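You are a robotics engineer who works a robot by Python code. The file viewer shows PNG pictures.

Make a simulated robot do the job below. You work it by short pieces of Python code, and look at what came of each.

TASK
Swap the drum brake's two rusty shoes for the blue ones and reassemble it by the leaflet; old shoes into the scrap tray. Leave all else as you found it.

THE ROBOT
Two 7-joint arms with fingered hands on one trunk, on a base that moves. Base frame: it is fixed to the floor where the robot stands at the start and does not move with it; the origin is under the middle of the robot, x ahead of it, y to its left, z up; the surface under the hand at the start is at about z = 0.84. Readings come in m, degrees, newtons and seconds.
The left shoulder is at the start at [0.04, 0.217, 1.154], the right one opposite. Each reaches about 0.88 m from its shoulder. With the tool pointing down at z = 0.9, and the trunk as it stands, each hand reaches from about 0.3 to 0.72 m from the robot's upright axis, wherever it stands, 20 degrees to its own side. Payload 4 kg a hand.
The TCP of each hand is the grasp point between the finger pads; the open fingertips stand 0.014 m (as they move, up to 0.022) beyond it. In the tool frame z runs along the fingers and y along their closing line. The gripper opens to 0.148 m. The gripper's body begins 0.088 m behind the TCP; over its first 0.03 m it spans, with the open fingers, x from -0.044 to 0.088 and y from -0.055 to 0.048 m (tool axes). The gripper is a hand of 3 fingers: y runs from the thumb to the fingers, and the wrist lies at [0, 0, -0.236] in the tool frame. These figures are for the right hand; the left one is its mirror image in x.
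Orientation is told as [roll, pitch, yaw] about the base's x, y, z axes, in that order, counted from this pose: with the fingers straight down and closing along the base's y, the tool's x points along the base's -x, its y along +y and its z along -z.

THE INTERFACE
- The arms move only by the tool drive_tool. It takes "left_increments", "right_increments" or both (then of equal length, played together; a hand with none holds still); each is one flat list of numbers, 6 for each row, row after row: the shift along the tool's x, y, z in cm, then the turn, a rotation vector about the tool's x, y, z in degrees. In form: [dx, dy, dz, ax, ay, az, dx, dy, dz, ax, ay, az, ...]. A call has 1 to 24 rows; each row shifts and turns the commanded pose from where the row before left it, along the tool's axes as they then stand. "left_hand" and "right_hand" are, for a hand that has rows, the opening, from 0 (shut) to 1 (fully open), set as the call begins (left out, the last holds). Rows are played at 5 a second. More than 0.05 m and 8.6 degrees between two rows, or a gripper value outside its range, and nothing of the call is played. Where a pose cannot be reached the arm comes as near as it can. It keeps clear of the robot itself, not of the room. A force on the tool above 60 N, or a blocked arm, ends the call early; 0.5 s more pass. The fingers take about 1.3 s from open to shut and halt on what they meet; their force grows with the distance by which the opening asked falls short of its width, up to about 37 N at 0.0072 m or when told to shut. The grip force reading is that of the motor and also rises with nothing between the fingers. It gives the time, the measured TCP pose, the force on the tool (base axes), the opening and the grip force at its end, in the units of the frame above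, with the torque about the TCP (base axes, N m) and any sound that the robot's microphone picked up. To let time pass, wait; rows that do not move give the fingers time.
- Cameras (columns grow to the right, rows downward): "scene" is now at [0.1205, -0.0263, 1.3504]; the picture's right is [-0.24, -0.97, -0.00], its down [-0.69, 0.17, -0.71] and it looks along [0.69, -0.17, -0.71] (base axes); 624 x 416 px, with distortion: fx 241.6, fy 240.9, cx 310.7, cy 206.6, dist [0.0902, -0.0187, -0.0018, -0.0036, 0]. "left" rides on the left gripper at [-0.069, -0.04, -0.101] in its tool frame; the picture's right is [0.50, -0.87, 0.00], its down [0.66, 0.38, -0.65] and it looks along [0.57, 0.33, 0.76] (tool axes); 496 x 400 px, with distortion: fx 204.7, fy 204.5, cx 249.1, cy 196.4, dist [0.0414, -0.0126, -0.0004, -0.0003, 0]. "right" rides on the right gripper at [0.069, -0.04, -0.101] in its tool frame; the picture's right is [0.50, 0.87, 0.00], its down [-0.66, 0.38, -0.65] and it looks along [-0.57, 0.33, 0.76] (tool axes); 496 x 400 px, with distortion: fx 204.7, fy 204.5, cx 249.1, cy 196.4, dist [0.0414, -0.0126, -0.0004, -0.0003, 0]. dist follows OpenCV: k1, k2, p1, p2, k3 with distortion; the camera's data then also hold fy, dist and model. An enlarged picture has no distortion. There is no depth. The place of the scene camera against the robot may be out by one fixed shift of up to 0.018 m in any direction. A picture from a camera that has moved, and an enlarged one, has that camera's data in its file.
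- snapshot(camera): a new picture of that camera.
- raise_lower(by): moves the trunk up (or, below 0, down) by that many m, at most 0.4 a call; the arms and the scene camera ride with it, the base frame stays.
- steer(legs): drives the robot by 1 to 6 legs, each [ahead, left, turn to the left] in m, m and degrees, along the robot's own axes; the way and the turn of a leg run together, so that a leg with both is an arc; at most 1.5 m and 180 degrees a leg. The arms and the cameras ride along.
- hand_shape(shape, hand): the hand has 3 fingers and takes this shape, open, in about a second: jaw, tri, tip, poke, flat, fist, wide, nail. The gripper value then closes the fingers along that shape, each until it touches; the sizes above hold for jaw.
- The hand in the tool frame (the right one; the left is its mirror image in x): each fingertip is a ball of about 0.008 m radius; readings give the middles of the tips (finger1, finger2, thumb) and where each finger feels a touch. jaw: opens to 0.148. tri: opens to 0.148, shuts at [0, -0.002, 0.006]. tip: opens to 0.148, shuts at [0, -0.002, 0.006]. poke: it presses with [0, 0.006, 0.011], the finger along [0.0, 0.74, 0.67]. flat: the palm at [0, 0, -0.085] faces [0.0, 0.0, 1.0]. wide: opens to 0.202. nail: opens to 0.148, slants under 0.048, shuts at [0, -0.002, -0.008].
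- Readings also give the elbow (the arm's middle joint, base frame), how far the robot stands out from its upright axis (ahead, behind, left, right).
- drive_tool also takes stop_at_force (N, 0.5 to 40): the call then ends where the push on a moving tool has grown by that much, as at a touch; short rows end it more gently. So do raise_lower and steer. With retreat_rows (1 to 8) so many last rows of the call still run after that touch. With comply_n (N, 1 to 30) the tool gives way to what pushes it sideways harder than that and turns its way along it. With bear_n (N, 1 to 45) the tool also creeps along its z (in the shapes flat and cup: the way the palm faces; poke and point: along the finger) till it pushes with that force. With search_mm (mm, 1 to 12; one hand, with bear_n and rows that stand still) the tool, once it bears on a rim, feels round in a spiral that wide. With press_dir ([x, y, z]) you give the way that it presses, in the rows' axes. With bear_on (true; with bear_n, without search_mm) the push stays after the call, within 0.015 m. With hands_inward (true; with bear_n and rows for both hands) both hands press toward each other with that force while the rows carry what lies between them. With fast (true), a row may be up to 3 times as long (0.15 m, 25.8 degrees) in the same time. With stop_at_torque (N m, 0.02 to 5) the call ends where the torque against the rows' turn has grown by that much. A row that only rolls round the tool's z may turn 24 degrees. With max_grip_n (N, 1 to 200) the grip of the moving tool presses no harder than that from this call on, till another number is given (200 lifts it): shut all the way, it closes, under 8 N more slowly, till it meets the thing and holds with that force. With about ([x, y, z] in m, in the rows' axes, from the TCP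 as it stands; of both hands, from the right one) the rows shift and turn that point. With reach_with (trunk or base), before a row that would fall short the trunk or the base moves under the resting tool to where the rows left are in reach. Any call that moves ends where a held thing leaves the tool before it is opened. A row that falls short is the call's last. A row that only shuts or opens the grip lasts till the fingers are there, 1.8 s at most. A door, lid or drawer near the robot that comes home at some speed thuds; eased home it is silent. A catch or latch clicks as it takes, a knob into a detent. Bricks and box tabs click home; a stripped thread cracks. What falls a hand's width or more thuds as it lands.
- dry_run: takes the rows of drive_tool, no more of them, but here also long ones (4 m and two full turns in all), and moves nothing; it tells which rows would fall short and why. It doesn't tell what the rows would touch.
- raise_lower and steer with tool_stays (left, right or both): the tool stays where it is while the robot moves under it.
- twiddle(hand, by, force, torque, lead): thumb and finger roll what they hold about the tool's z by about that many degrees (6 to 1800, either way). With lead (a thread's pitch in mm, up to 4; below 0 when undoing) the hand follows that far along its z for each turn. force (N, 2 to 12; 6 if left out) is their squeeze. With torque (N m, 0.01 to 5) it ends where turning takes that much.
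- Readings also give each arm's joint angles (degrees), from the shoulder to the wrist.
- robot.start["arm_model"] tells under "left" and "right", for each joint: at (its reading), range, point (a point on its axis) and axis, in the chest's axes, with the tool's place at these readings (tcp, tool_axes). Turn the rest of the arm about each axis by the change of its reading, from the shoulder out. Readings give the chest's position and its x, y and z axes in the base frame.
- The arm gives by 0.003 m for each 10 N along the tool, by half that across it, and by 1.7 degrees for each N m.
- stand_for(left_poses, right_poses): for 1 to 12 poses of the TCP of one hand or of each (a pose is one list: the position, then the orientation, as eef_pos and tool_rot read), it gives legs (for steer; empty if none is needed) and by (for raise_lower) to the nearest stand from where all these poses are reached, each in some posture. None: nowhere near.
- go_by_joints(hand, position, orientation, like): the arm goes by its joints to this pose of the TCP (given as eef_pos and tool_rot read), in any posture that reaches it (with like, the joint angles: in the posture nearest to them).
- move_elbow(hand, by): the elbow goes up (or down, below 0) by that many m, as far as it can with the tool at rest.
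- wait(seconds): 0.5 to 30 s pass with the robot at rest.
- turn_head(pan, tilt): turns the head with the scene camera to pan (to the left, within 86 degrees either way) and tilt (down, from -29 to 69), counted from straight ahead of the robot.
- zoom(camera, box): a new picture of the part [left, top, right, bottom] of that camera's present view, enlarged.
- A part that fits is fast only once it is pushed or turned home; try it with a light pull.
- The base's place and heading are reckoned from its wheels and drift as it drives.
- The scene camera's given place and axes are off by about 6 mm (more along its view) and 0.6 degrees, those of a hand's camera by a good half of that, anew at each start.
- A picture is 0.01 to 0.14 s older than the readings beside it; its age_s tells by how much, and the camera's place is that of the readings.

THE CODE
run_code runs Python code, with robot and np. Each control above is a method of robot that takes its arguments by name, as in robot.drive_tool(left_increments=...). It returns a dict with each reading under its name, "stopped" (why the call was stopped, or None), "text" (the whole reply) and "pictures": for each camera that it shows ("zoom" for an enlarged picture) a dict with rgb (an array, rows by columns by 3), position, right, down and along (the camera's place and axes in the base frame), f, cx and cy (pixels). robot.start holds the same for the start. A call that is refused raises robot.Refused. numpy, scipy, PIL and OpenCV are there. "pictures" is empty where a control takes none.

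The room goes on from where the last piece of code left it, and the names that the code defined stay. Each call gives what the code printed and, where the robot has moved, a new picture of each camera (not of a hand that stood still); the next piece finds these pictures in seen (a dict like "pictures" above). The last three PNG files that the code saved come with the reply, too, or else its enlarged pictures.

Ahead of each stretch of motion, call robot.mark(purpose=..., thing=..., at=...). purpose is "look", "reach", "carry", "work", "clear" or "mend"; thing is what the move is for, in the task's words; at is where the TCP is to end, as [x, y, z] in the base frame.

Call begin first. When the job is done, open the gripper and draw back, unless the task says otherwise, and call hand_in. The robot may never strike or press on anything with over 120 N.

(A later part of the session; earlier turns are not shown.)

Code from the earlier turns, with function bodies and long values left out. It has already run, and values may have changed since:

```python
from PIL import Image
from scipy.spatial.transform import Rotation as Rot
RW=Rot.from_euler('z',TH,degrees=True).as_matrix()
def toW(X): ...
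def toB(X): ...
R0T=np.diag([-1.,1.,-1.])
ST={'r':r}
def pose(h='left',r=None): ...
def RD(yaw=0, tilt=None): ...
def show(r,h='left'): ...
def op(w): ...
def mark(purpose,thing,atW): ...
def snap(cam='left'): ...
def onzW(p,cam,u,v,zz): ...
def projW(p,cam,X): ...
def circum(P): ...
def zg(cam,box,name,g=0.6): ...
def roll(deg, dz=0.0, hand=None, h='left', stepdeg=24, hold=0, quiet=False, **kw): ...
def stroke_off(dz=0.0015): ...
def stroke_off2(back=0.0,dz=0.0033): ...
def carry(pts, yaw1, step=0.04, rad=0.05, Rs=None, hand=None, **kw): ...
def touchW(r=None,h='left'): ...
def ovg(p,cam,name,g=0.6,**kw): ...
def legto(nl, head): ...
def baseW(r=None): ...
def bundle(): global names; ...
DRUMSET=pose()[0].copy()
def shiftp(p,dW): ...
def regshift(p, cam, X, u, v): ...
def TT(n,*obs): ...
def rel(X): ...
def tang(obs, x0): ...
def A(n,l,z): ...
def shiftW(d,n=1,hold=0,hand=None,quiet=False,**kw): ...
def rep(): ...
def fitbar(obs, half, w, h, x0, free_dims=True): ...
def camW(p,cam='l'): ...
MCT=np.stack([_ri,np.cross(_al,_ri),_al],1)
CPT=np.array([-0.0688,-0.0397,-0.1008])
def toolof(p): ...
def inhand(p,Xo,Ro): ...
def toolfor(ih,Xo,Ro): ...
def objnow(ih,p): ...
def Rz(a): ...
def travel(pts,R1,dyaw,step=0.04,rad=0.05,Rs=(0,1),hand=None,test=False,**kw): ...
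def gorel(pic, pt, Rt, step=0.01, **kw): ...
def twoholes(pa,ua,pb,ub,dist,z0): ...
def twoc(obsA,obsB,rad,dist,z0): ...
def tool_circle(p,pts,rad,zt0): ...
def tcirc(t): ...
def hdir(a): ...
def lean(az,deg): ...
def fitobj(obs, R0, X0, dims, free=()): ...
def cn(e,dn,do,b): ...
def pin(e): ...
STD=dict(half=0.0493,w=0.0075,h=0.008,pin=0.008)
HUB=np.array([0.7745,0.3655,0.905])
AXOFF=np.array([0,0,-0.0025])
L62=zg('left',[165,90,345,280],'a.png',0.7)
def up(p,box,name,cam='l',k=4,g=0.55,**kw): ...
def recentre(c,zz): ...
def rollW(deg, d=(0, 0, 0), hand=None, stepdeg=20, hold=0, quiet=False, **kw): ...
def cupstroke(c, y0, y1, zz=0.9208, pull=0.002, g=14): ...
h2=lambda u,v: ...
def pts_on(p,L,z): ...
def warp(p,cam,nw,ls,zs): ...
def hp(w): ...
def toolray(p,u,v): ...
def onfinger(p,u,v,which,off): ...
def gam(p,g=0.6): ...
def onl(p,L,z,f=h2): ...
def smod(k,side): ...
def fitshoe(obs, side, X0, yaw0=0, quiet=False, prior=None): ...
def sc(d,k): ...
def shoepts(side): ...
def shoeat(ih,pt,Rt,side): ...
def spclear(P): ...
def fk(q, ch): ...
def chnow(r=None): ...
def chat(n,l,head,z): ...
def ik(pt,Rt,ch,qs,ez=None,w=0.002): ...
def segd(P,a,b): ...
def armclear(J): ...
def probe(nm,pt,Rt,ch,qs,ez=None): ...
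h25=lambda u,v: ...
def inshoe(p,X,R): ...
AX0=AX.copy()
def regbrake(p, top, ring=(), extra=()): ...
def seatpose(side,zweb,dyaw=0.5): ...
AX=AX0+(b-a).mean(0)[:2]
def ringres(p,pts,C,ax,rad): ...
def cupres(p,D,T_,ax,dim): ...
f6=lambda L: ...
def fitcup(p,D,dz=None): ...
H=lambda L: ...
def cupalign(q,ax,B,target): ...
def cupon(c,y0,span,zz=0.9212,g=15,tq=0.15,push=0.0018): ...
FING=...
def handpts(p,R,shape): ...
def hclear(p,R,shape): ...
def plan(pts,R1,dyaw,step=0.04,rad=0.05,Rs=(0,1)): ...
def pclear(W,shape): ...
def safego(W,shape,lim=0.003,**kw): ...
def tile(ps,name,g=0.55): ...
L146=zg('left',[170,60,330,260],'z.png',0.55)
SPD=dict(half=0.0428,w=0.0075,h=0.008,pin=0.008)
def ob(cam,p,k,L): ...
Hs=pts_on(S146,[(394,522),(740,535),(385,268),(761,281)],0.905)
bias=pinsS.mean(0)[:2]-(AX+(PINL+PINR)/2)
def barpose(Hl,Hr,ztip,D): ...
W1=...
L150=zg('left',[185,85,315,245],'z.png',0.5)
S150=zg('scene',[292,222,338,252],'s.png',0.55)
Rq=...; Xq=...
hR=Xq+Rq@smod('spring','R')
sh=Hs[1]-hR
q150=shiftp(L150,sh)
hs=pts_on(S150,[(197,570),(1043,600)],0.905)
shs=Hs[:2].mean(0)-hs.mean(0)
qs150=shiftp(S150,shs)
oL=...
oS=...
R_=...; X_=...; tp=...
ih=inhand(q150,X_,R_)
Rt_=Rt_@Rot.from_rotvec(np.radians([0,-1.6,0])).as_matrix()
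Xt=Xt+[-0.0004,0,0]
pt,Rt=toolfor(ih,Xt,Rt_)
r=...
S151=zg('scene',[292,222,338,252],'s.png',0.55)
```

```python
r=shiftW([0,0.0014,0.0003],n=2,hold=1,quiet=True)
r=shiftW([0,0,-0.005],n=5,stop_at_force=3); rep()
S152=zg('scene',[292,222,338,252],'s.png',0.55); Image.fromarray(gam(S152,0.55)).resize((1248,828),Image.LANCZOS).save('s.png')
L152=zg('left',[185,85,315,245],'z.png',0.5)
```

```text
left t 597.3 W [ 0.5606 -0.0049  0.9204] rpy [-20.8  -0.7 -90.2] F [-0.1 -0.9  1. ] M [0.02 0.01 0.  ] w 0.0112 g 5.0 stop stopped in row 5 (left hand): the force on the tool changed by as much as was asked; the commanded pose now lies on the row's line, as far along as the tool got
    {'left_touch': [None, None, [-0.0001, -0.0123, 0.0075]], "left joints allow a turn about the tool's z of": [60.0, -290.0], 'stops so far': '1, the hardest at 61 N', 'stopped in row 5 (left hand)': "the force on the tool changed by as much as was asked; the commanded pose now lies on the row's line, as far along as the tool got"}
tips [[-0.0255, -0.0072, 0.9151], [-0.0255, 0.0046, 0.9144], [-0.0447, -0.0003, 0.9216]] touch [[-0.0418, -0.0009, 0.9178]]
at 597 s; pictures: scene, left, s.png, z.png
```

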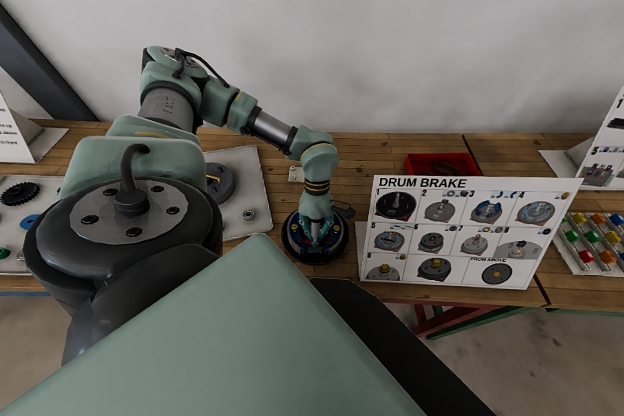

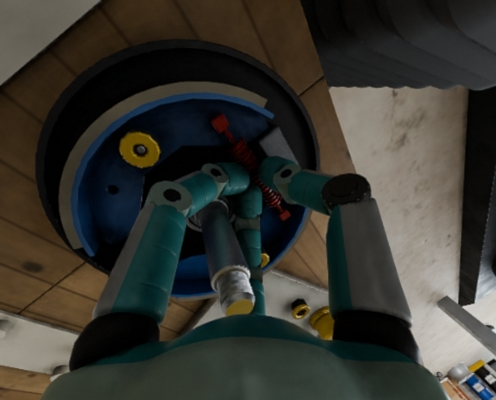

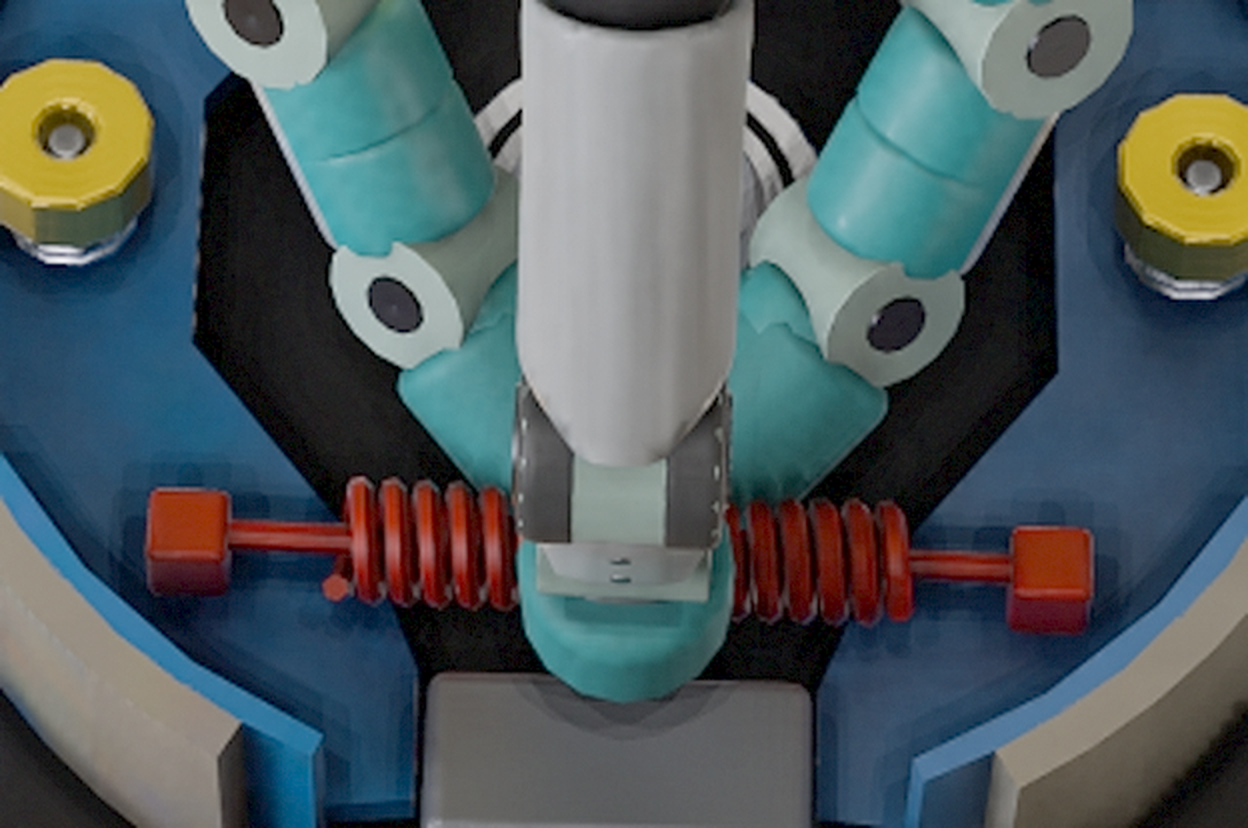

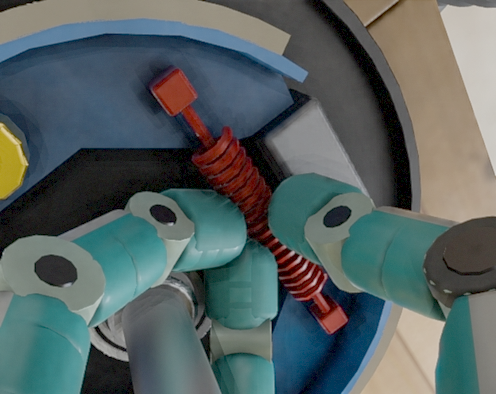

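```python
r=shiftW([0,0,-0.0018],n=2,stop_at_force=4); rep()
p,R=pose(); mark('clear','spring',p+[-0.004,0,0.09])
r=shiftW([0,0,0.001],n=1,hand=op(0.026),hold=3); rep()
p,R=pose()
W1=[(p+[-0.001,0,0.008],R,0.005),(p+[-0.004,0,0.03],R,0.012)]
r=safego(W1,'jaw',lim=0.002)
S153=zg('scene',[292,222,338,252],'s.png',0.55); Image.fromarray(gam(S153,0.55)).resize((1248,828),Image.LANCZOS).save('s.png')
ovg(L62,'l','a.png',0.6,scale=2); pt,Rt=toolof(L62); print(pt,np.degrees(Rot.from_matrix(Rt@R0T).as_euler('xyz')).round(1))
S154=zg('scene',[180,155,250,205],'s2.png',0.6); Image.fromarray(gam(S154,0.6)).resize((1248,828),Image.LANCZOS).save('s2.png')
```

```text
left t 597.9 W [ 0.5608 -0.0046  0.9204] rpy [-20.8  -0.8 -90.3] F [-1.  -2.6  2.8] M [-0.02  0.    0.03] w 0.0112 g 5.5 stop None
    {'left_touch': [None, None, [-0.0002, -0.012, 0.0078]], "left joints allow a turn about the tool's z of": [60.0, -290.0], 'stops so far': '1, the hardest at 61 N'}
tips [[-0.0256, -0.0076, 0.9143], [-0.0252, 0.0048, 0.9144], [-0.0444, -0.0001, 0.9216]] touch [[-0.0414, -0.0008, 0.9174]]
left t 599.5 W [ 0.5604 -0.0045  0.9201] rpy [-20.8  -0.9 -90.3] F [ 0.2 -0.4  0.3] M [-0.02 -0.02  0.02] w 0.0263 g 0.0 stop None
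    {'left_mean force': [-0.11, 0.43, 0.02], 'right_mean force': [-0.11, 0.16, -0.08], "left joints allow a turn about the tool's z of": [60.0, -290.0], 'stops so far': '1, the hardest at 61 N'}
tips [[-0.0207, -0.0191, 0.9119], [-0.0205, 0.0189, 0.91], [-0.0492, -0.0001, 0.9229]] touch []
clear (array([0.0085, 0.0368]), array([0, 0]), 2)
left t 601.0 W [ 0.5572 -0.0042  0.9491] rpy [-20.8  -0.9 -90.3] F [0.3 0.  0.3] M [0.02 0.03 0.02] w 0.0263 g 0.0 stop None
    {"left joints allow a turn about the tool's z of": [60.0, -290.0], 'stops so far': '1, the hardest at 61 N'}
[0.7781 0.3322 0.9054] [ 29.6   9.8 -97.4]
at 601 s; pictures: scene, left, s.png, a.png, s2.png
```

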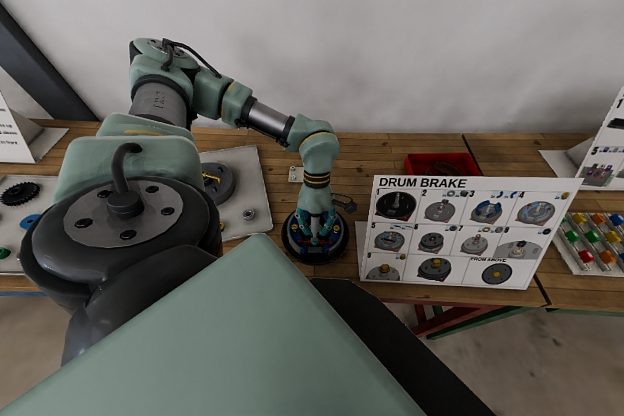

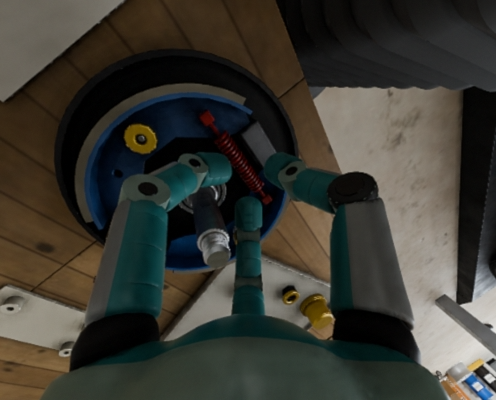

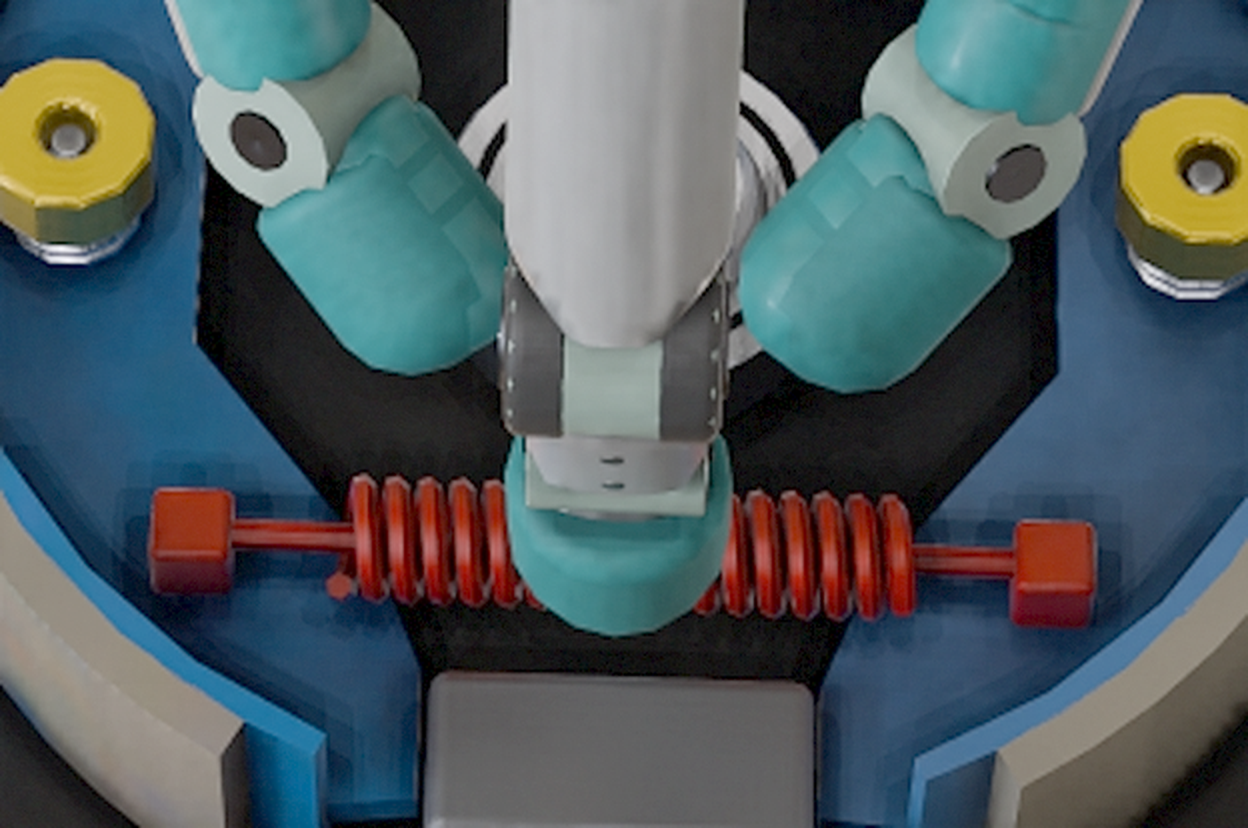

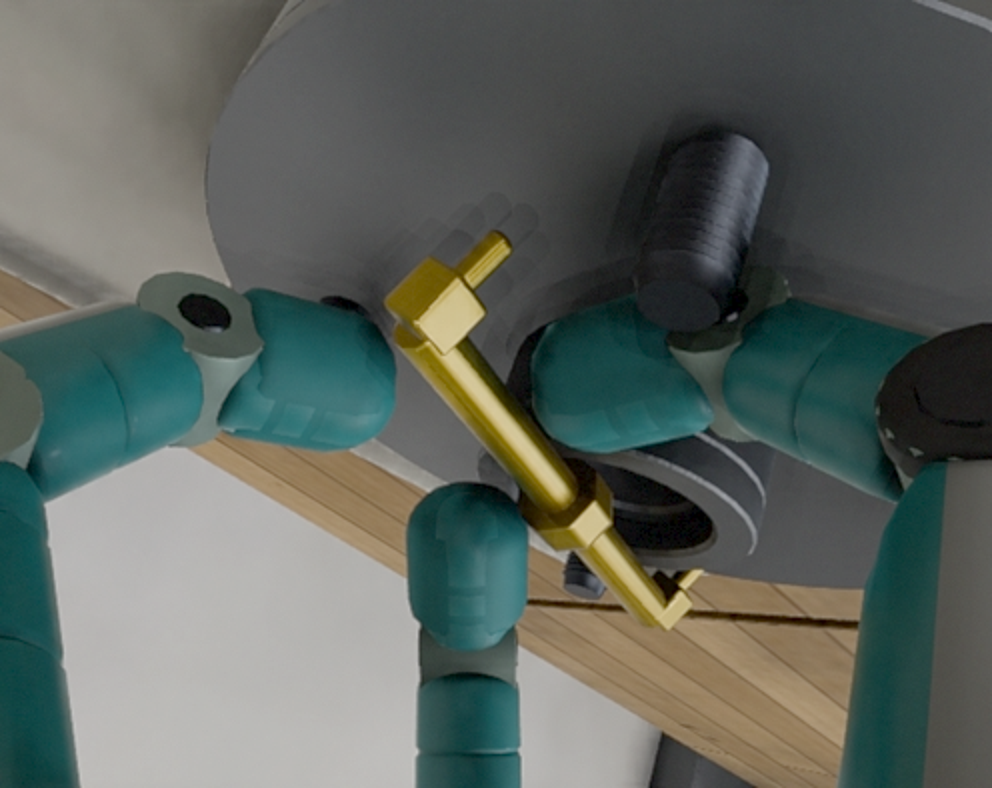

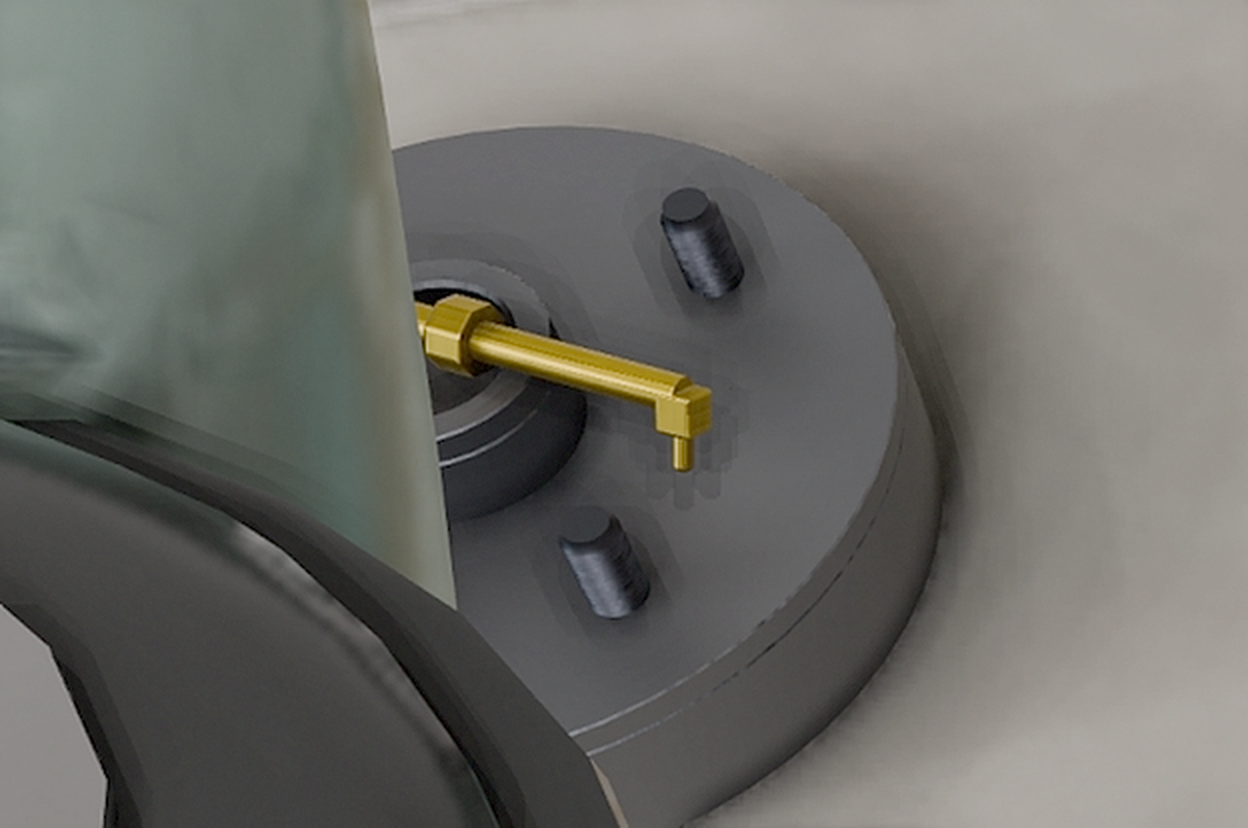

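```python
o146=ob('l',L146,2.5,[(cn(-1,-1,1,0),496,199),(cn(-1,1,1,0),446,235),(cn(-1,1,-1,0),477,281),(cn(-1,-1,-1,0),524,246),(cn(-1,-1,1,1),490,187),(cn(-1,1,1,1),447,220),(cn(1,1,1,0),762,688),(cn(1,-1,1,0),795,667),(cn(1,-1,-1,1),765,619)])
X_,R_,dm,res_=fitobj(o146,np.eye(3),[0.835,0.038,0.864],SPD); print('spring before',X_,np.degrees(Rot.from_matrix(R_).as_rotvec()).round(1),np.abs(res_).max())
# strut: object y axis = toward the left (far) end; object x = away from the robot when upright
R0s=Rz(-15)@Rot.from_rotvec(np.radians([0,37,0])).as_matrix()
q62=shiftp(L62,np.r_[AX-AX0,0]); qs154=shiftp(S154,np.r_[-bias,0])
oL=ob('l',q62,2.0,[(cn(-1,1,1,0),384,303),(cn(-1,1,1,1),430,257),(cn(-1,-1,1,1),457,272),(cn(-1,-1,1,0),412,321),(cn(-1,-1,-1,0),441,354),(cn(-1,-1,-1,1),486,310),(pin(-1),504,238),(pin(1),700,573),(cn(1,-1,1,0),669,629),(cn(1,-1,1,1),692,608)])
oS=ob('s',qs154,2.0,[(cn(-1,-1,-1,0),655,399),(cn(-1,-1,1,0),685,404),(cn(-1,1,1,0),711,388),(cn(-1,-1,-1,1),657,431),(cn(-1,-1,1,1),688,438),(cn(-1,1,1,1),711,422),(pin(-1),682,469)])
for nm,oo in (('left',oL),('both',oL+oS)):
    Xst,Rst,dm,res_=fitobj(oo,R0s,[0.776,0.357,0.911],STD); pd=-Rst[:,2]
    print(nm,Xst,'bar dir',Rst[:,1].round(3),'az',np.degrees(np.arctan2(Rst[1,1],Rst[0,1])).round(1),'pin dir',pd.round(2),'roll',np.degrees(np.arccos(-pd[2])).round(1),res_)
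print(HUB,DRUMSET)
print([onzW(qs154,'s',*h2(*uv),0.905).round(4) for uv in ((686,205),(586,527))])
```

```text
spring before [0.8345 0.0388 0.8634] [ 0.2 -4.3  1.3] 0.6
left [0.7753 0.359  0.9097] bar dir [0.257 0.966 0.015] az 75.1 pin dir [-0.48  0.14 -0.87] roll 30.0 [ 0.2 -0.9  0.1 -0.5  0.7  0.4  0.1 -0.2 -0.1  0.3 -0.1  0.2 -0.9  0.9  0.4 -2.1 -0.7  1.8  0.3  0. ]
both [0.7767 0.3604 0.9088] bar dir [0.25  0.968 0.023] az 75.5 pin dir [-0.48  0.14 -0.87] roll 29.9 [ 0.9 -0.6  0.5  0.1  1.   0.7  0.6 -0.1  0.3  0.3  0.1  0.4 -0.9  1.5  0.4 -2.  -0.6  1.7  0.3 -0.   1.8 -0.9  2.  -0.5  1.5  0.   1.5 -0.2  1.7
 -0.   1.5  0.5  1.7 -0.4]
[0.7745 0.3655 0.905 ] [0.7742 0.3652 0.9004]
[array([0.8163, 0.3305, 0.905 ]), array([0.7304, 0.3265, 0.905 ])]
at 601 s; pictures: none, as the robot has not moved
```

```python
import inspect
show(ST['r']); rep()
s=snap('scene'); Image.fromarray(s['rgb']).resize((1248,832),Image.LANCZOS).save('s.png')
print(projW(s,'s',Xst) if True else None)
u,v=projW(s,'s',Xst)[0]
z1=zg('scene',[int(u-50),int(v-35),int(u+54),int(v+35)],'z1.png',0.8)
print(Xst,Rst,FING.keys())
```

```text
left t 601.0 W [ 0.5572 -0.0042  0.9491] rpy [-20.8  -0.9 -90.3] F [0.3 0.  0.3] M [0.02 0.03 0.02] w 0.0263 g 0.0 stop None
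    {"left joints allow a turn about the tool's z of": [60.0, -290.0], 'stops so far': '1, the hardest at 61 N'}
tips [[-0.024, -0.0188, 0.9409], [-0.0237, 0.0191, 0.939], [-0.0524, 0.0002, 0.9519]] touch []
[[206.659  174.3978]]
[0.7767 0.3604 0.9088] [[ 0.8423  0.2496  0.4777]
 [-0.2056  0.9681 -0.1433]
 [-0.4983  0.0225  0.8667]] dict_keys(['nail', 'jaw', 'jaw68', 'open', 'jawS'])
at 601 s; pictures: s.png, z1.png
```

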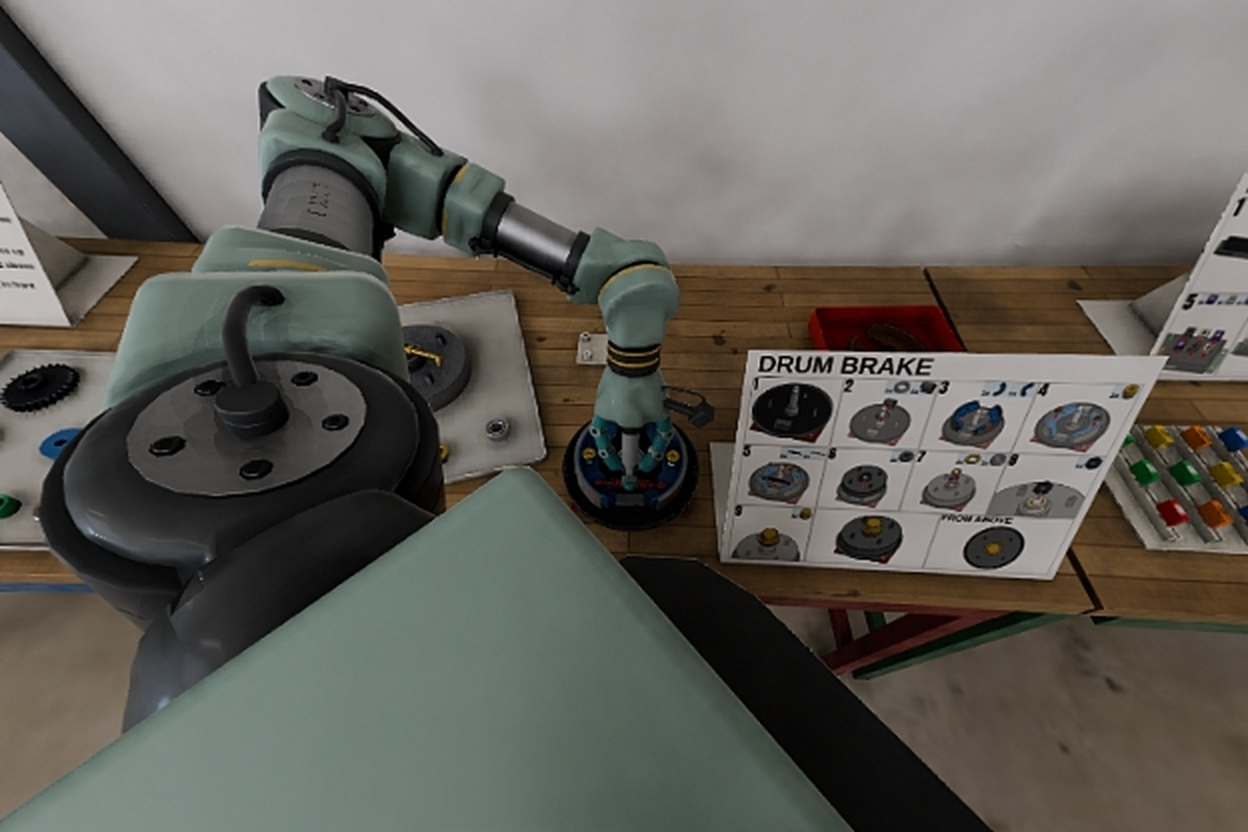

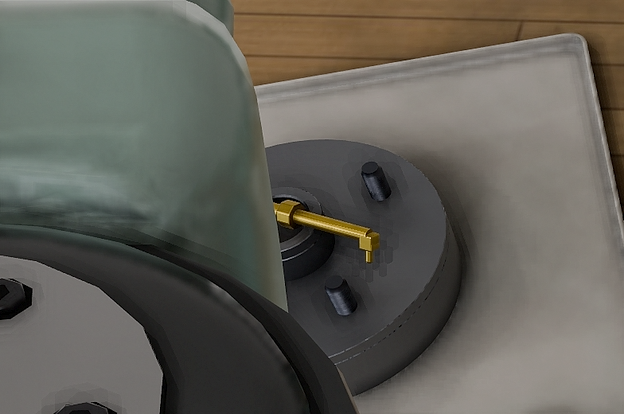

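```python
z1=zg('scene',[362,218,462,285],'z1.png',0.9)
z2=zg('scene',[455,218,555,285],'z2.png',0.9)
z3=zg('scene',[366,219,418,254],'z3.png',0.9)
print(FING)
r=ST['r']; print({k:v for k,v in r.items() if 'joint' in k or 'elbow' in k})
```

```text
{'nail': [(0.021, 0.008), (0.043, 0.018), (0.061, 0.046), (0.04, 0.089)], 'jaw': [(0.026, -0.0055), (0.042, 0.0126), (0.054, 0.044), (0.04, 0.089)], 'jaw68': [(0.042, -0.0055), (0.053, 0.015), (0.063, 0.045), (0.04, 0.089)], 'open': [(0.082, -0.0055), (0.08, 0.018), (0.068, 0.048), (0.04, 0.089)], 'jawS': [(0.012, -0.005), (0.027, 0.012), (0.044, 0.042), (0.04, 0.089)]}
{'left_joint angles': [75.3, 70.6, -103.8, 122.2, -110.1, 78.6, -110.3], 'left_elbow': [0.7083, -0.0152, 1.277], 'right_joint angles': [-10.3, 122.1, 24.9, 109.0, -91.8, 110.0, 83.7], 'right_elbow': [-0.3141, -0.3476, 1.5183], "left joints allow a turn about the tool's z of": [60.0, -290.0]}
at 601 s; pictures: z1.png, z2.png, z3.png
```

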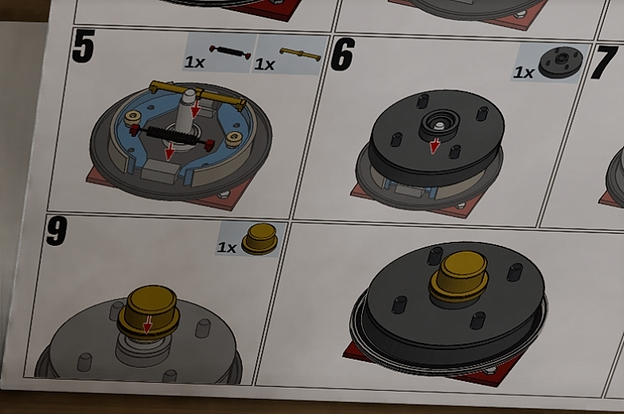

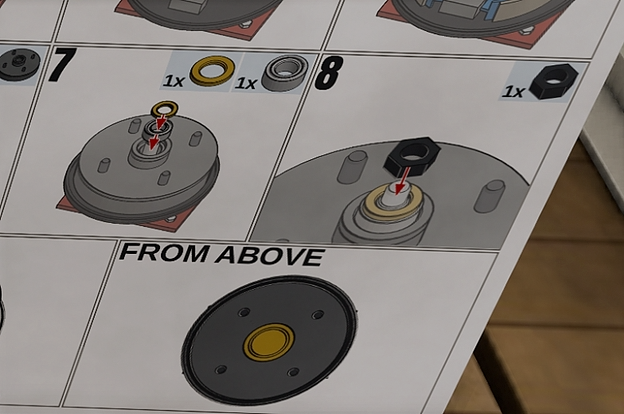

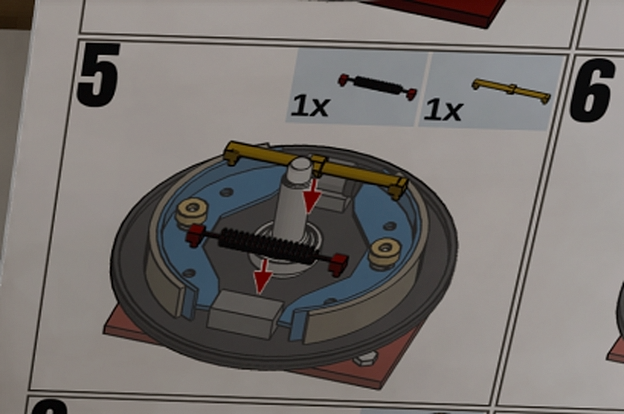

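```python
pl=snap('left')
Image.fromarray(gam(pl['rgb'],0.6) if False else (255*(pl['rgb']/255.)**0.6).astype(np.uint8)).resize((1240,1000),Image.LANCZOS).save('l.png')
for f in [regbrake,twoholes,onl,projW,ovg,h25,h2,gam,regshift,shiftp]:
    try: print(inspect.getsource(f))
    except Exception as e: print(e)
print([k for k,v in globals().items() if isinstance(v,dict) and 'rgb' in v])
```

```text
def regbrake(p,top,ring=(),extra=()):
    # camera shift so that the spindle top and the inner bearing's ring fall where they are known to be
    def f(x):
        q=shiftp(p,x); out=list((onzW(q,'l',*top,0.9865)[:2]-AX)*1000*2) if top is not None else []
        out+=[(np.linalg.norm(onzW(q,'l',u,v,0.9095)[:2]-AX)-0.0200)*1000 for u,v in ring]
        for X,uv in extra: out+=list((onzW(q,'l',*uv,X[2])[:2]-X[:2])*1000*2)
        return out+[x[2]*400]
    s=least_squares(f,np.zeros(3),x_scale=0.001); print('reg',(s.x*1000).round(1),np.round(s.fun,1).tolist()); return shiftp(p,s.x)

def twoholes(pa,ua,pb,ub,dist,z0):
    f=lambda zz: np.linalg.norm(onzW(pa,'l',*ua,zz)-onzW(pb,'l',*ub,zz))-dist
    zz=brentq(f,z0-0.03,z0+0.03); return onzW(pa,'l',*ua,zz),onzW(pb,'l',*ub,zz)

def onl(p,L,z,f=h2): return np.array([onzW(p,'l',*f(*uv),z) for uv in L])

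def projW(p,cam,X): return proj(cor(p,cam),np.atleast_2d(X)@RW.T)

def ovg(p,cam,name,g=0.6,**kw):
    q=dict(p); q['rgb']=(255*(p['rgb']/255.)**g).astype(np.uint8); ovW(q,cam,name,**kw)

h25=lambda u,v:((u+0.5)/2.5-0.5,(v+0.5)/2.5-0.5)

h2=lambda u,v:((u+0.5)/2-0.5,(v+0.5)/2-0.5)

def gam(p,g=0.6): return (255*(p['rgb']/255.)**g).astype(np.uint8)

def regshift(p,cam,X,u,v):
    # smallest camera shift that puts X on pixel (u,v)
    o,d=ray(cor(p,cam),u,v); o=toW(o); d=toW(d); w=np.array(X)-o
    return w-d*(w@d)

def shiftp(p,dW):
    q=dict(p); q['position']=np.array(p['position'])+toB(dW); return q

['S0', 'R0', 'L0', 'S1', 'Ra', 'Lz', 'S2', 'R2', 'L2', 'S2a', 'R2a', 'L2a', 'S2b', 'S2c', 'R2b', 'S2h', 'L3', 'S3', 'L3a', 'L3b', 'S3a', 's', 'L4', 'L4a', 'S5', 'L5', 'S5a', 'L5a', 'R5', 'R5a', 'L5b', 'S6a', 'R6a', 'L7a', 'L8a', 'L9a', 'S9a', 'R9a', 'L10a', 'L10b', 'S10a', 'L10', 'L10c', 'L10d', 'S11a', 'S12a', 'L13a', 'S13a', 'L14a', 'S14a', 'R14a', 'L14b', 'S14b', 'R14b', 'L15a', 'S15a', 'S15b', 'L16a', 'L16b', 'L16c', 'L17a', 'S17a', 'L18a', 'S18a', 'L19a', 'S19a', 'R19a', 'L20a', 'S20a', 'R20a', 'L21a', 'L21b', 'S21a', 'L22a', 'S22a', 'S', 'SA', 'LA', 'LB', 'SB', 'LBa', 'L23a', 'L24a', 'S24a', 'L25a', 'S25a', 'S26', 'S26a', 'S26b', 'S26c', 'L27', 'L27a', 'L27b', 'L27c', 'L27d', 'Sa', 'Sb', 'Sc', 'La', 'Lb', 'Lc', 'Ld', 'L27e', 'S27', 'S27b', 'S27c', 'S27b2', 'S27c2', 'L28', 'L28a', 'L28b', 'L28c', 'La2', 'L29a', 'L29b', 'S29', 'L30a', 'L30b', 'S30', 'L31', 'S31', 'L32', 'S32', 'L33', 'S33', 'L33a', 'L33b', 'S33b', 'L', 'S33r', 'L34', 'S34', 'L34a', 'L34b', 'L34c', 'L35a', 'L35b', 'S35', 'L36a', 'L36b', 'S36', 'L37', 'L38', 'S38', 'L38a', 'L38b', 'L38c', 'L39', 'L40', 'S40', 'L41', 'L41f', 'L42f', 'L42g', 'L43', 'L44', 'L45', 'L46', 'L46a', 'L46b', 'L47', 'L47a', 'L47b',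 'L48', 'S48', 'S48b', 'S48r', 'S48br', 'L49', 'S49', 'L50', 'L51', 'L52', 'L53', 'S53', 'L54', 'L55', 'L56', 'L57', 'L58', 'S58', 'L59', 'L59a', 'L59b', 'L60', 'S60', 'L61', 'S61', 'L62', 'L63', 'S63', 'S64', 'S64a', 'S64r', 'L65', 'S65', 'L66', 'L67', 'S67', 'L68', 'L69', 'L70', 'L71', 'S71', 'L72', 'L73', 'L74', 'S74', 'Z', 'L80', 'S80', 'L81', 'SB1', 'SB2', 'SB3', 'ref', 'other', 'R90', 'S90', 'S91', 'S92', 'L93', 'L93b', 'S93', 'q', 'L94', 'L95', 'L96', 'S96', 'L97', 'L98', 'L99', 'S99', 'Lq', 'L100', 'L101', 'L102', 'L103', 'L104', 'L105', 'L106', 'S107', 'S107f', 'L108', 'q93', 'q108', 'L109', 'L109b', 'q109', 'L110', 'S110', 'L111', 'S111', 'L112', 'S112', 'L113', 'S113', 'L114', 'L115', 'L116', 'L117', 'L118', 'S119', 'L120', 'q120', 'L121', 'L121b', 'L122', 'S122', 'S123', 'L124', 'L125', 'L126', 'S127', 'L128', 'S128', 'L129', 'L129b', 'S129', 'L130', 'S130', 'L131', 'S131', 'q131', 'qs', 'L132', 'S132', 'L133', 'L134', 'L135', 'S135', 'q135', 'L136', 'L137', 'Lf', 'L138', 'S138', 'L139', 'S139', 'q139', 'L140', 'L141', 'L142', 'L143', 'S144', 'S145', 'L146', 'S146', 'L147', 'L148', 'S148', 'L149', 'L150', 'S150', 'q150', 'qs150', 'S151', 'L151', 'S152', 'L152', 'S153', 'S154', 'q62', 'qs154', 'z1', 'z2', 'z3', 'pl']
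at 601 s; pictures: l.png
```

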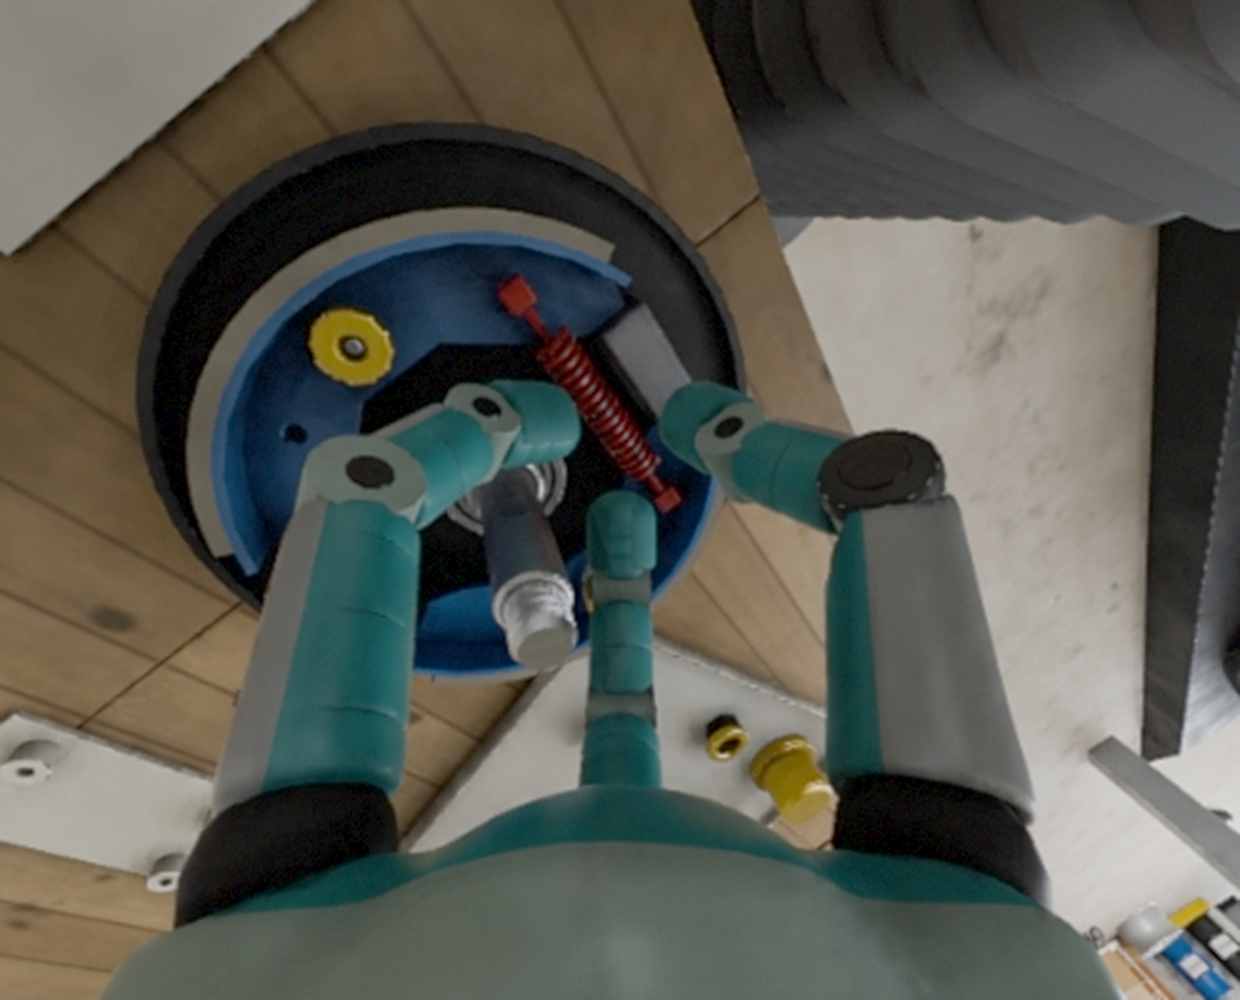

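```python
L155=pl
print(rel(onl(pl,[(362,403),(440,343),(520,345),(362,432),(295,434),(352,347)],0.905,h25)))
print(rel(onl(pl,[(352,347)],0.923,h25)), rel(onl(pl,[(540,643)],0.9865,h25)))
ch=chnow(); q=np.array(ST['r']['left_joint angles'])
ax_=Rst[:,1]; Cb=Xst+Rst@AXOFF; G=Cb-0.031*ax_
print(Cb,G)
for yw in (-90,-95,-100,-105):
    for ln in (0,10,20,30):
        Rt=RD(yw,lean(-15,ln)); probe(f'{yw} {ln}',G+Rt@np.array([0,0,-0.0055]),Rt,ch,q)
for ln in (0,10,20):
    Rt=RD(-90,lean(180,ln)); pt=A(0.034,-0.030,0.915)+Rt@np.array([0,0,-0.0055]); probe(f'ins {ln}',pt,Rt,ch,q); print(hclear(pt,Rt,'jawS'),hclear(pt+[0,0,0.03],Rt,'jawS'),hclear(pt+[0,0,0.06],Rt,'jawS'))
```

```text
[[ 0.0162 -0.0443  0.905 ]
 [-0.0122 -0.0446  0.905 ]
 [-0.0301 -0.0309  0.905 ]
 [ 0.0225 -0.038   0.905 ]
 [ 0.036  -0.0482  0.905 ]
 [ 0.0067 -0.0569  0.905 ]]
[[ 0.0021 -0.0585  0.923 ]] [[ 0.0007 -0.0028  0.9865]]
[0.7755 0.3608 0.9066] [0.7678 0.3308 0.9059]
-90 0 err 0.0 q [  73.   98. -113.   84.  -98.   60. -169.] elbow [0.56  0.404 1.319] leaf 0.451
-90 10 err 11.9 q [  -6.   95.  -42.   79.  -90.   63. -170.] elbow [0.597 0.367 1.333] leaf 0.449
-90 20 err 29.6 q [ 104.   88. -145.   75. -102.   79. -170.] elbow [0.605 0.357 1.306] leaf 0.445
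-90 30 err 47.0 q [  99.   82. -145.   71.  -98.   82. -170.] elbow [0.625 0.331 1.308] leaf 0.438
-95 0 err 3.6 q [  32.   98.  -81.   85.  -90.   50. -170.] elbow [0.575 0.389 1.343] leaf 0.451
-95 10 err 18.1 q [ -11.   97.  -39.   82.  -90.   59. -170.] elbow [0.599 0.364 1.342] leaf 0.449
-95 20 err 34.7 q [ -45.   99.   -7.   78.  -90.   66. -170.] elbow [0.618 0.34  1.337] leaf 0.444
-95 30 err 54.5 q [ 100.   83. -145.   74. -101.   81. -170.] elbow [0.622 0.335 1.308] leaf 0.439
-100 0 err 8.8 q [  19.   99.  -71.   88.  -90.   46. -170.] elbow [0.58  0.384 1.353] leaf 0.451
-100 10 err 24.0 q [ -15.   99.  -37.   84.  -90.   55. -170.] elbow [0.602 0.36  1.351] leaf 0.449
-100 20 err 41.1 q [ -42.  100.  -12.   81.  -90.   62. -170.] elbow [0.62  0.337 1.346] leaf 0.445
-100 30 err 62.3 q [ 100.   84. -145.   77. -104.   80. -170.] elbow [0.619 0.339 1.308] leaf 0.434
-105 0 err 13.7 q [   8.  100.  -62.   89.  -90.   42. -170.] elbow [0.585 0.377 1.362] leaf 0.451
-105 10 err 29.6 q [ -20.  100.  -36.   87.  -90.   50. -170.] elbow [0.606 0.354 1.359] leaf 0.449
-105 20 err 47.2 q [ -41.  102.  -16.   84.  -90.   58. -170.] elbow [0.622 0.332 1.354] leaf 0.441
-105 30 err 70.1 q [ 101.   84. -145.   79. -107.   79. -170.] elbow [0.617 0.342 1.307] leaf 0.426
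ins 0 err 0.0 q [  75.   63. -106.  121. -135.   82.  -96.] elbow [0.672 0.218 1.266] leaf 0.101
(np.float64(0.009), np.float64(-0.0006)) (np.float64(0.0098), np.float64(0.009)) (np.float64(0.0131), np.float64(0.0219))
ins 10 err 0.0 q [  74.   61. -108.  127. -152.   90.  -87.] elbow [0.673 0.207 1.258] leaf 0.104
(np.float64(0.0106), np.float64(0.0078)) (np.float64(0.0106), np.float64(0.0205)) (np.float64(0.0117), np.float64(0.0344))
ins 20 err 0.1 q [  96.   46. -145.  132. -162.   81.  -54.] elbow [0.688 0.113 1.327] leaf 0.111
(np.float64(0.0073), np.float64(0.016)) (np.float64(0.011), np.float64(0.0296)) (np.float64(0.011), np.float64(0.0438))
at 601 s; pictures: none, as the robot has not moved
```

```python
from PIL import ImageDraw
def fakepic(pt,Rt,ref=L155):
    q=dict(ref); M=RW@(Rt@MCT); q['right'],q['down'],q['along']=M[:,0],M[:,1],M[:,2]; q['position']=toB(pt+Rt@CPT); return q
pt0,Rt0=toolof(L155); fp=fakepic(pt0,Rt0); print(np.array(fp['position'])-L155['position'],np.array(fp['along'])-L155['along'])
def strutpts(X,R):
    P=[(X+R@np.array([0,y,-0.0025]),0.004) for y in np.linspace(-0.046,0.046,24)]+[(X+R@AXOFF,0.0072)]
    for e in (-1,1):
        P+=[(X+R@np.array([0,e*0.0493,-z]),0.0042) for z in (0.003,0.005)]+[(X+R@np.array([0,e*0.0493,-z]),0.002) for z in np.linspace(0.009,0.015,4)]
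    return P
def render(pt,Rt,X,R,shape,extra=()):
    q=fakepic(pt,Rt); c=toW(q['position']); al=RW.T@q['along']
    items=[(p[:3],p[3],(40,140,140)) for p in handpts(pt,Rt,shape)[:63]]+[(p,r,(220,190,30)) for p,r in strutpts(X,R)]+list(extra)
    im=Image.new('RGB',(496,400),(90,90,90)); d=ImageDraw.Draw(im)
    for p,r,col in sorted(items,key=lambda t:-np.linalg.norm(t[0]-c)):
        z=(p-c)@al
        if z<0.02: continue
        u,v=projW(q,'l',p)[0]; rr=205*r/z; d.ellipse([u-rr,v-rr,u+rr,v+rr],fill=col,outline=(0,0,0))
    return im
ims=[]
X,R=barpose(Hs[2],Hs[3],0.908,STD)
ex=[(np.array(Hs[2]),0.003,(255,0,0)),(np.array(Hs[3]),0.003,(255,0,0))]+[(A(0,0,z),0.0085,(200,200,200)) for z in np.linspace(0.91,0.98,15)]
for yw in (-90,30,150):
    Rt=RD(yw,lean(180,12)); G=X+R@np.array([0,-0.031,-0.0025]); pt=G+Rt@np.array([0,0,-0.0045])
    ims.append(render(pt,Rt,X,R,'jawS',ex)); probe(f'ins {yw}',pt,Rt,ch,q); print(hclear(pt,Rt,'jawS'))
W_=Image.new('RGB',(1488,400)); [W_.paste(im,(496*i,0)) for i,im in enumerate(ims)]; W_.save('sim.png')
ax_=Rst[:,1]; Cb=Xst+Rst@AXOFF; G=Cb-0.031*ax_
for yw in (15,135):
    for ln in (0,10,20,30):
        Rt=RD(yw,lean(-15,ln)); probe(f'{yw} {ln}',G+Rt@np.array([0,0,-0.0055]),Rt,ch,q)
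print([j['range'] for j in robot.start['arm_model']['left']['joints']] if 'joints' in robot.start['arm_model']['left'] else robot.start['arm_model']['left'])
```

```text
[0. 0. 0.] [-0.     -0.      0.0001]
ins -90 err 0.0 q [  75.   61. -108.  129. -155.   92.  -86.] elbow [0.674 0.206 1.26 ] leaf 0.106
(np.float64(0.0099), np.float64(0.0116))
ins 30 err 0.0 q [  55.   62.  -84.  129. -162.  104.   22.] elbow [0.656 0.228 1.212] leaf 0.106
(np.float64(0.0099), np.float64(0.0507))
ins 150 err 22.9 q [  98.   47. -145.  132. -157.   75. -170.] elbow [0.688 0.121 1.334] leaf 0.11
(np.float64(0.0099), np.float64(0.0507))
15 0 err 0.0 q [  75.   99. -114.   84.  -99.   60.  -64.] elbow [0.559 0.405 1.317] leaf 0.451
15 10 err 0.0 q [  71.   92. -110.   74.  -95.   74.  -74.] elbow [0.589 0.376 1.307] leaf 0.449
15 20 err 0.0 q [  67.   84. -108.   60.  -95.   88.  -86.] elbow [0.617 0.34  1.288] leaf 0.438
15 30 err 0.0 q [  63.   74. -108.   41.  -96.  104. -102.] elbow [0.643 0.289 1.255] leaf 0.412
135 0 err 0.0 q [ -54.  118.  -37.   84. -162.  -26. -162.] elbow [0.654 0.262 1.393] leaf 0.432
135 10 err 4.1 q [ -64.  121.  -32.   75. -162.  -42. -150.] elbow [0.667 0.236 1.375] leaf 0.418
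135 20 err 27.2 q [ -64.  121.  -32.   72. -162.  -50. -146.] elbow [0.667 0.235 1.375] leaf 0.418
135 30 err 50.6 q [ -64.  121.  -32.   70. -162.  -57. -141.] elbow [0.668 0.235 1.375] leaf 0.417
{'at': [123.11, 11.73, -90.96, 82.49, -101.34, 123.44, -59.58], 'range': [[-66.0, 170.0], [-23.0, 147.0], [-147.0, 147.0], [2.0, 144.0], [-164.0, 164.0], [-164.0, 164.0], [-172.0, 172.0]], 'point': [[0.0357, 0.1484, 0.0007], [0.0357, 0.2185, 0.0006], [0.1254, 0.2409, 0.0595], [0.3399, 0.2637, 0.1999], [0.3889, 0.1897, 0.2305], [0.4426, 0.0114, 0.2624], [0.4429, 0.0112, 0.2074]], 'axis': [[0.0, -1.0, 0.0017], [-0.5493, 0.0014, 0.8356], [-0.8182, -0.2042, -0.5375], [0.5464, 0.015, -0.8374], [-0.2845, 0.9437, -0.1687], [0.4335, 0.75, 0.4996], [-0.0059, 0.0042, 1.0]], 'slides': [False, False, False, False, False, False, False], 'tcp': [0.444, 0.0105, 0.0267], 'tool_axes': [[-1.0, -0.0026, -0.0059], [-0.0025, 1.0, -0.0042], [0.0059, -0.0042, -1.0]]}
at 601 s; pictures: sim.png
```

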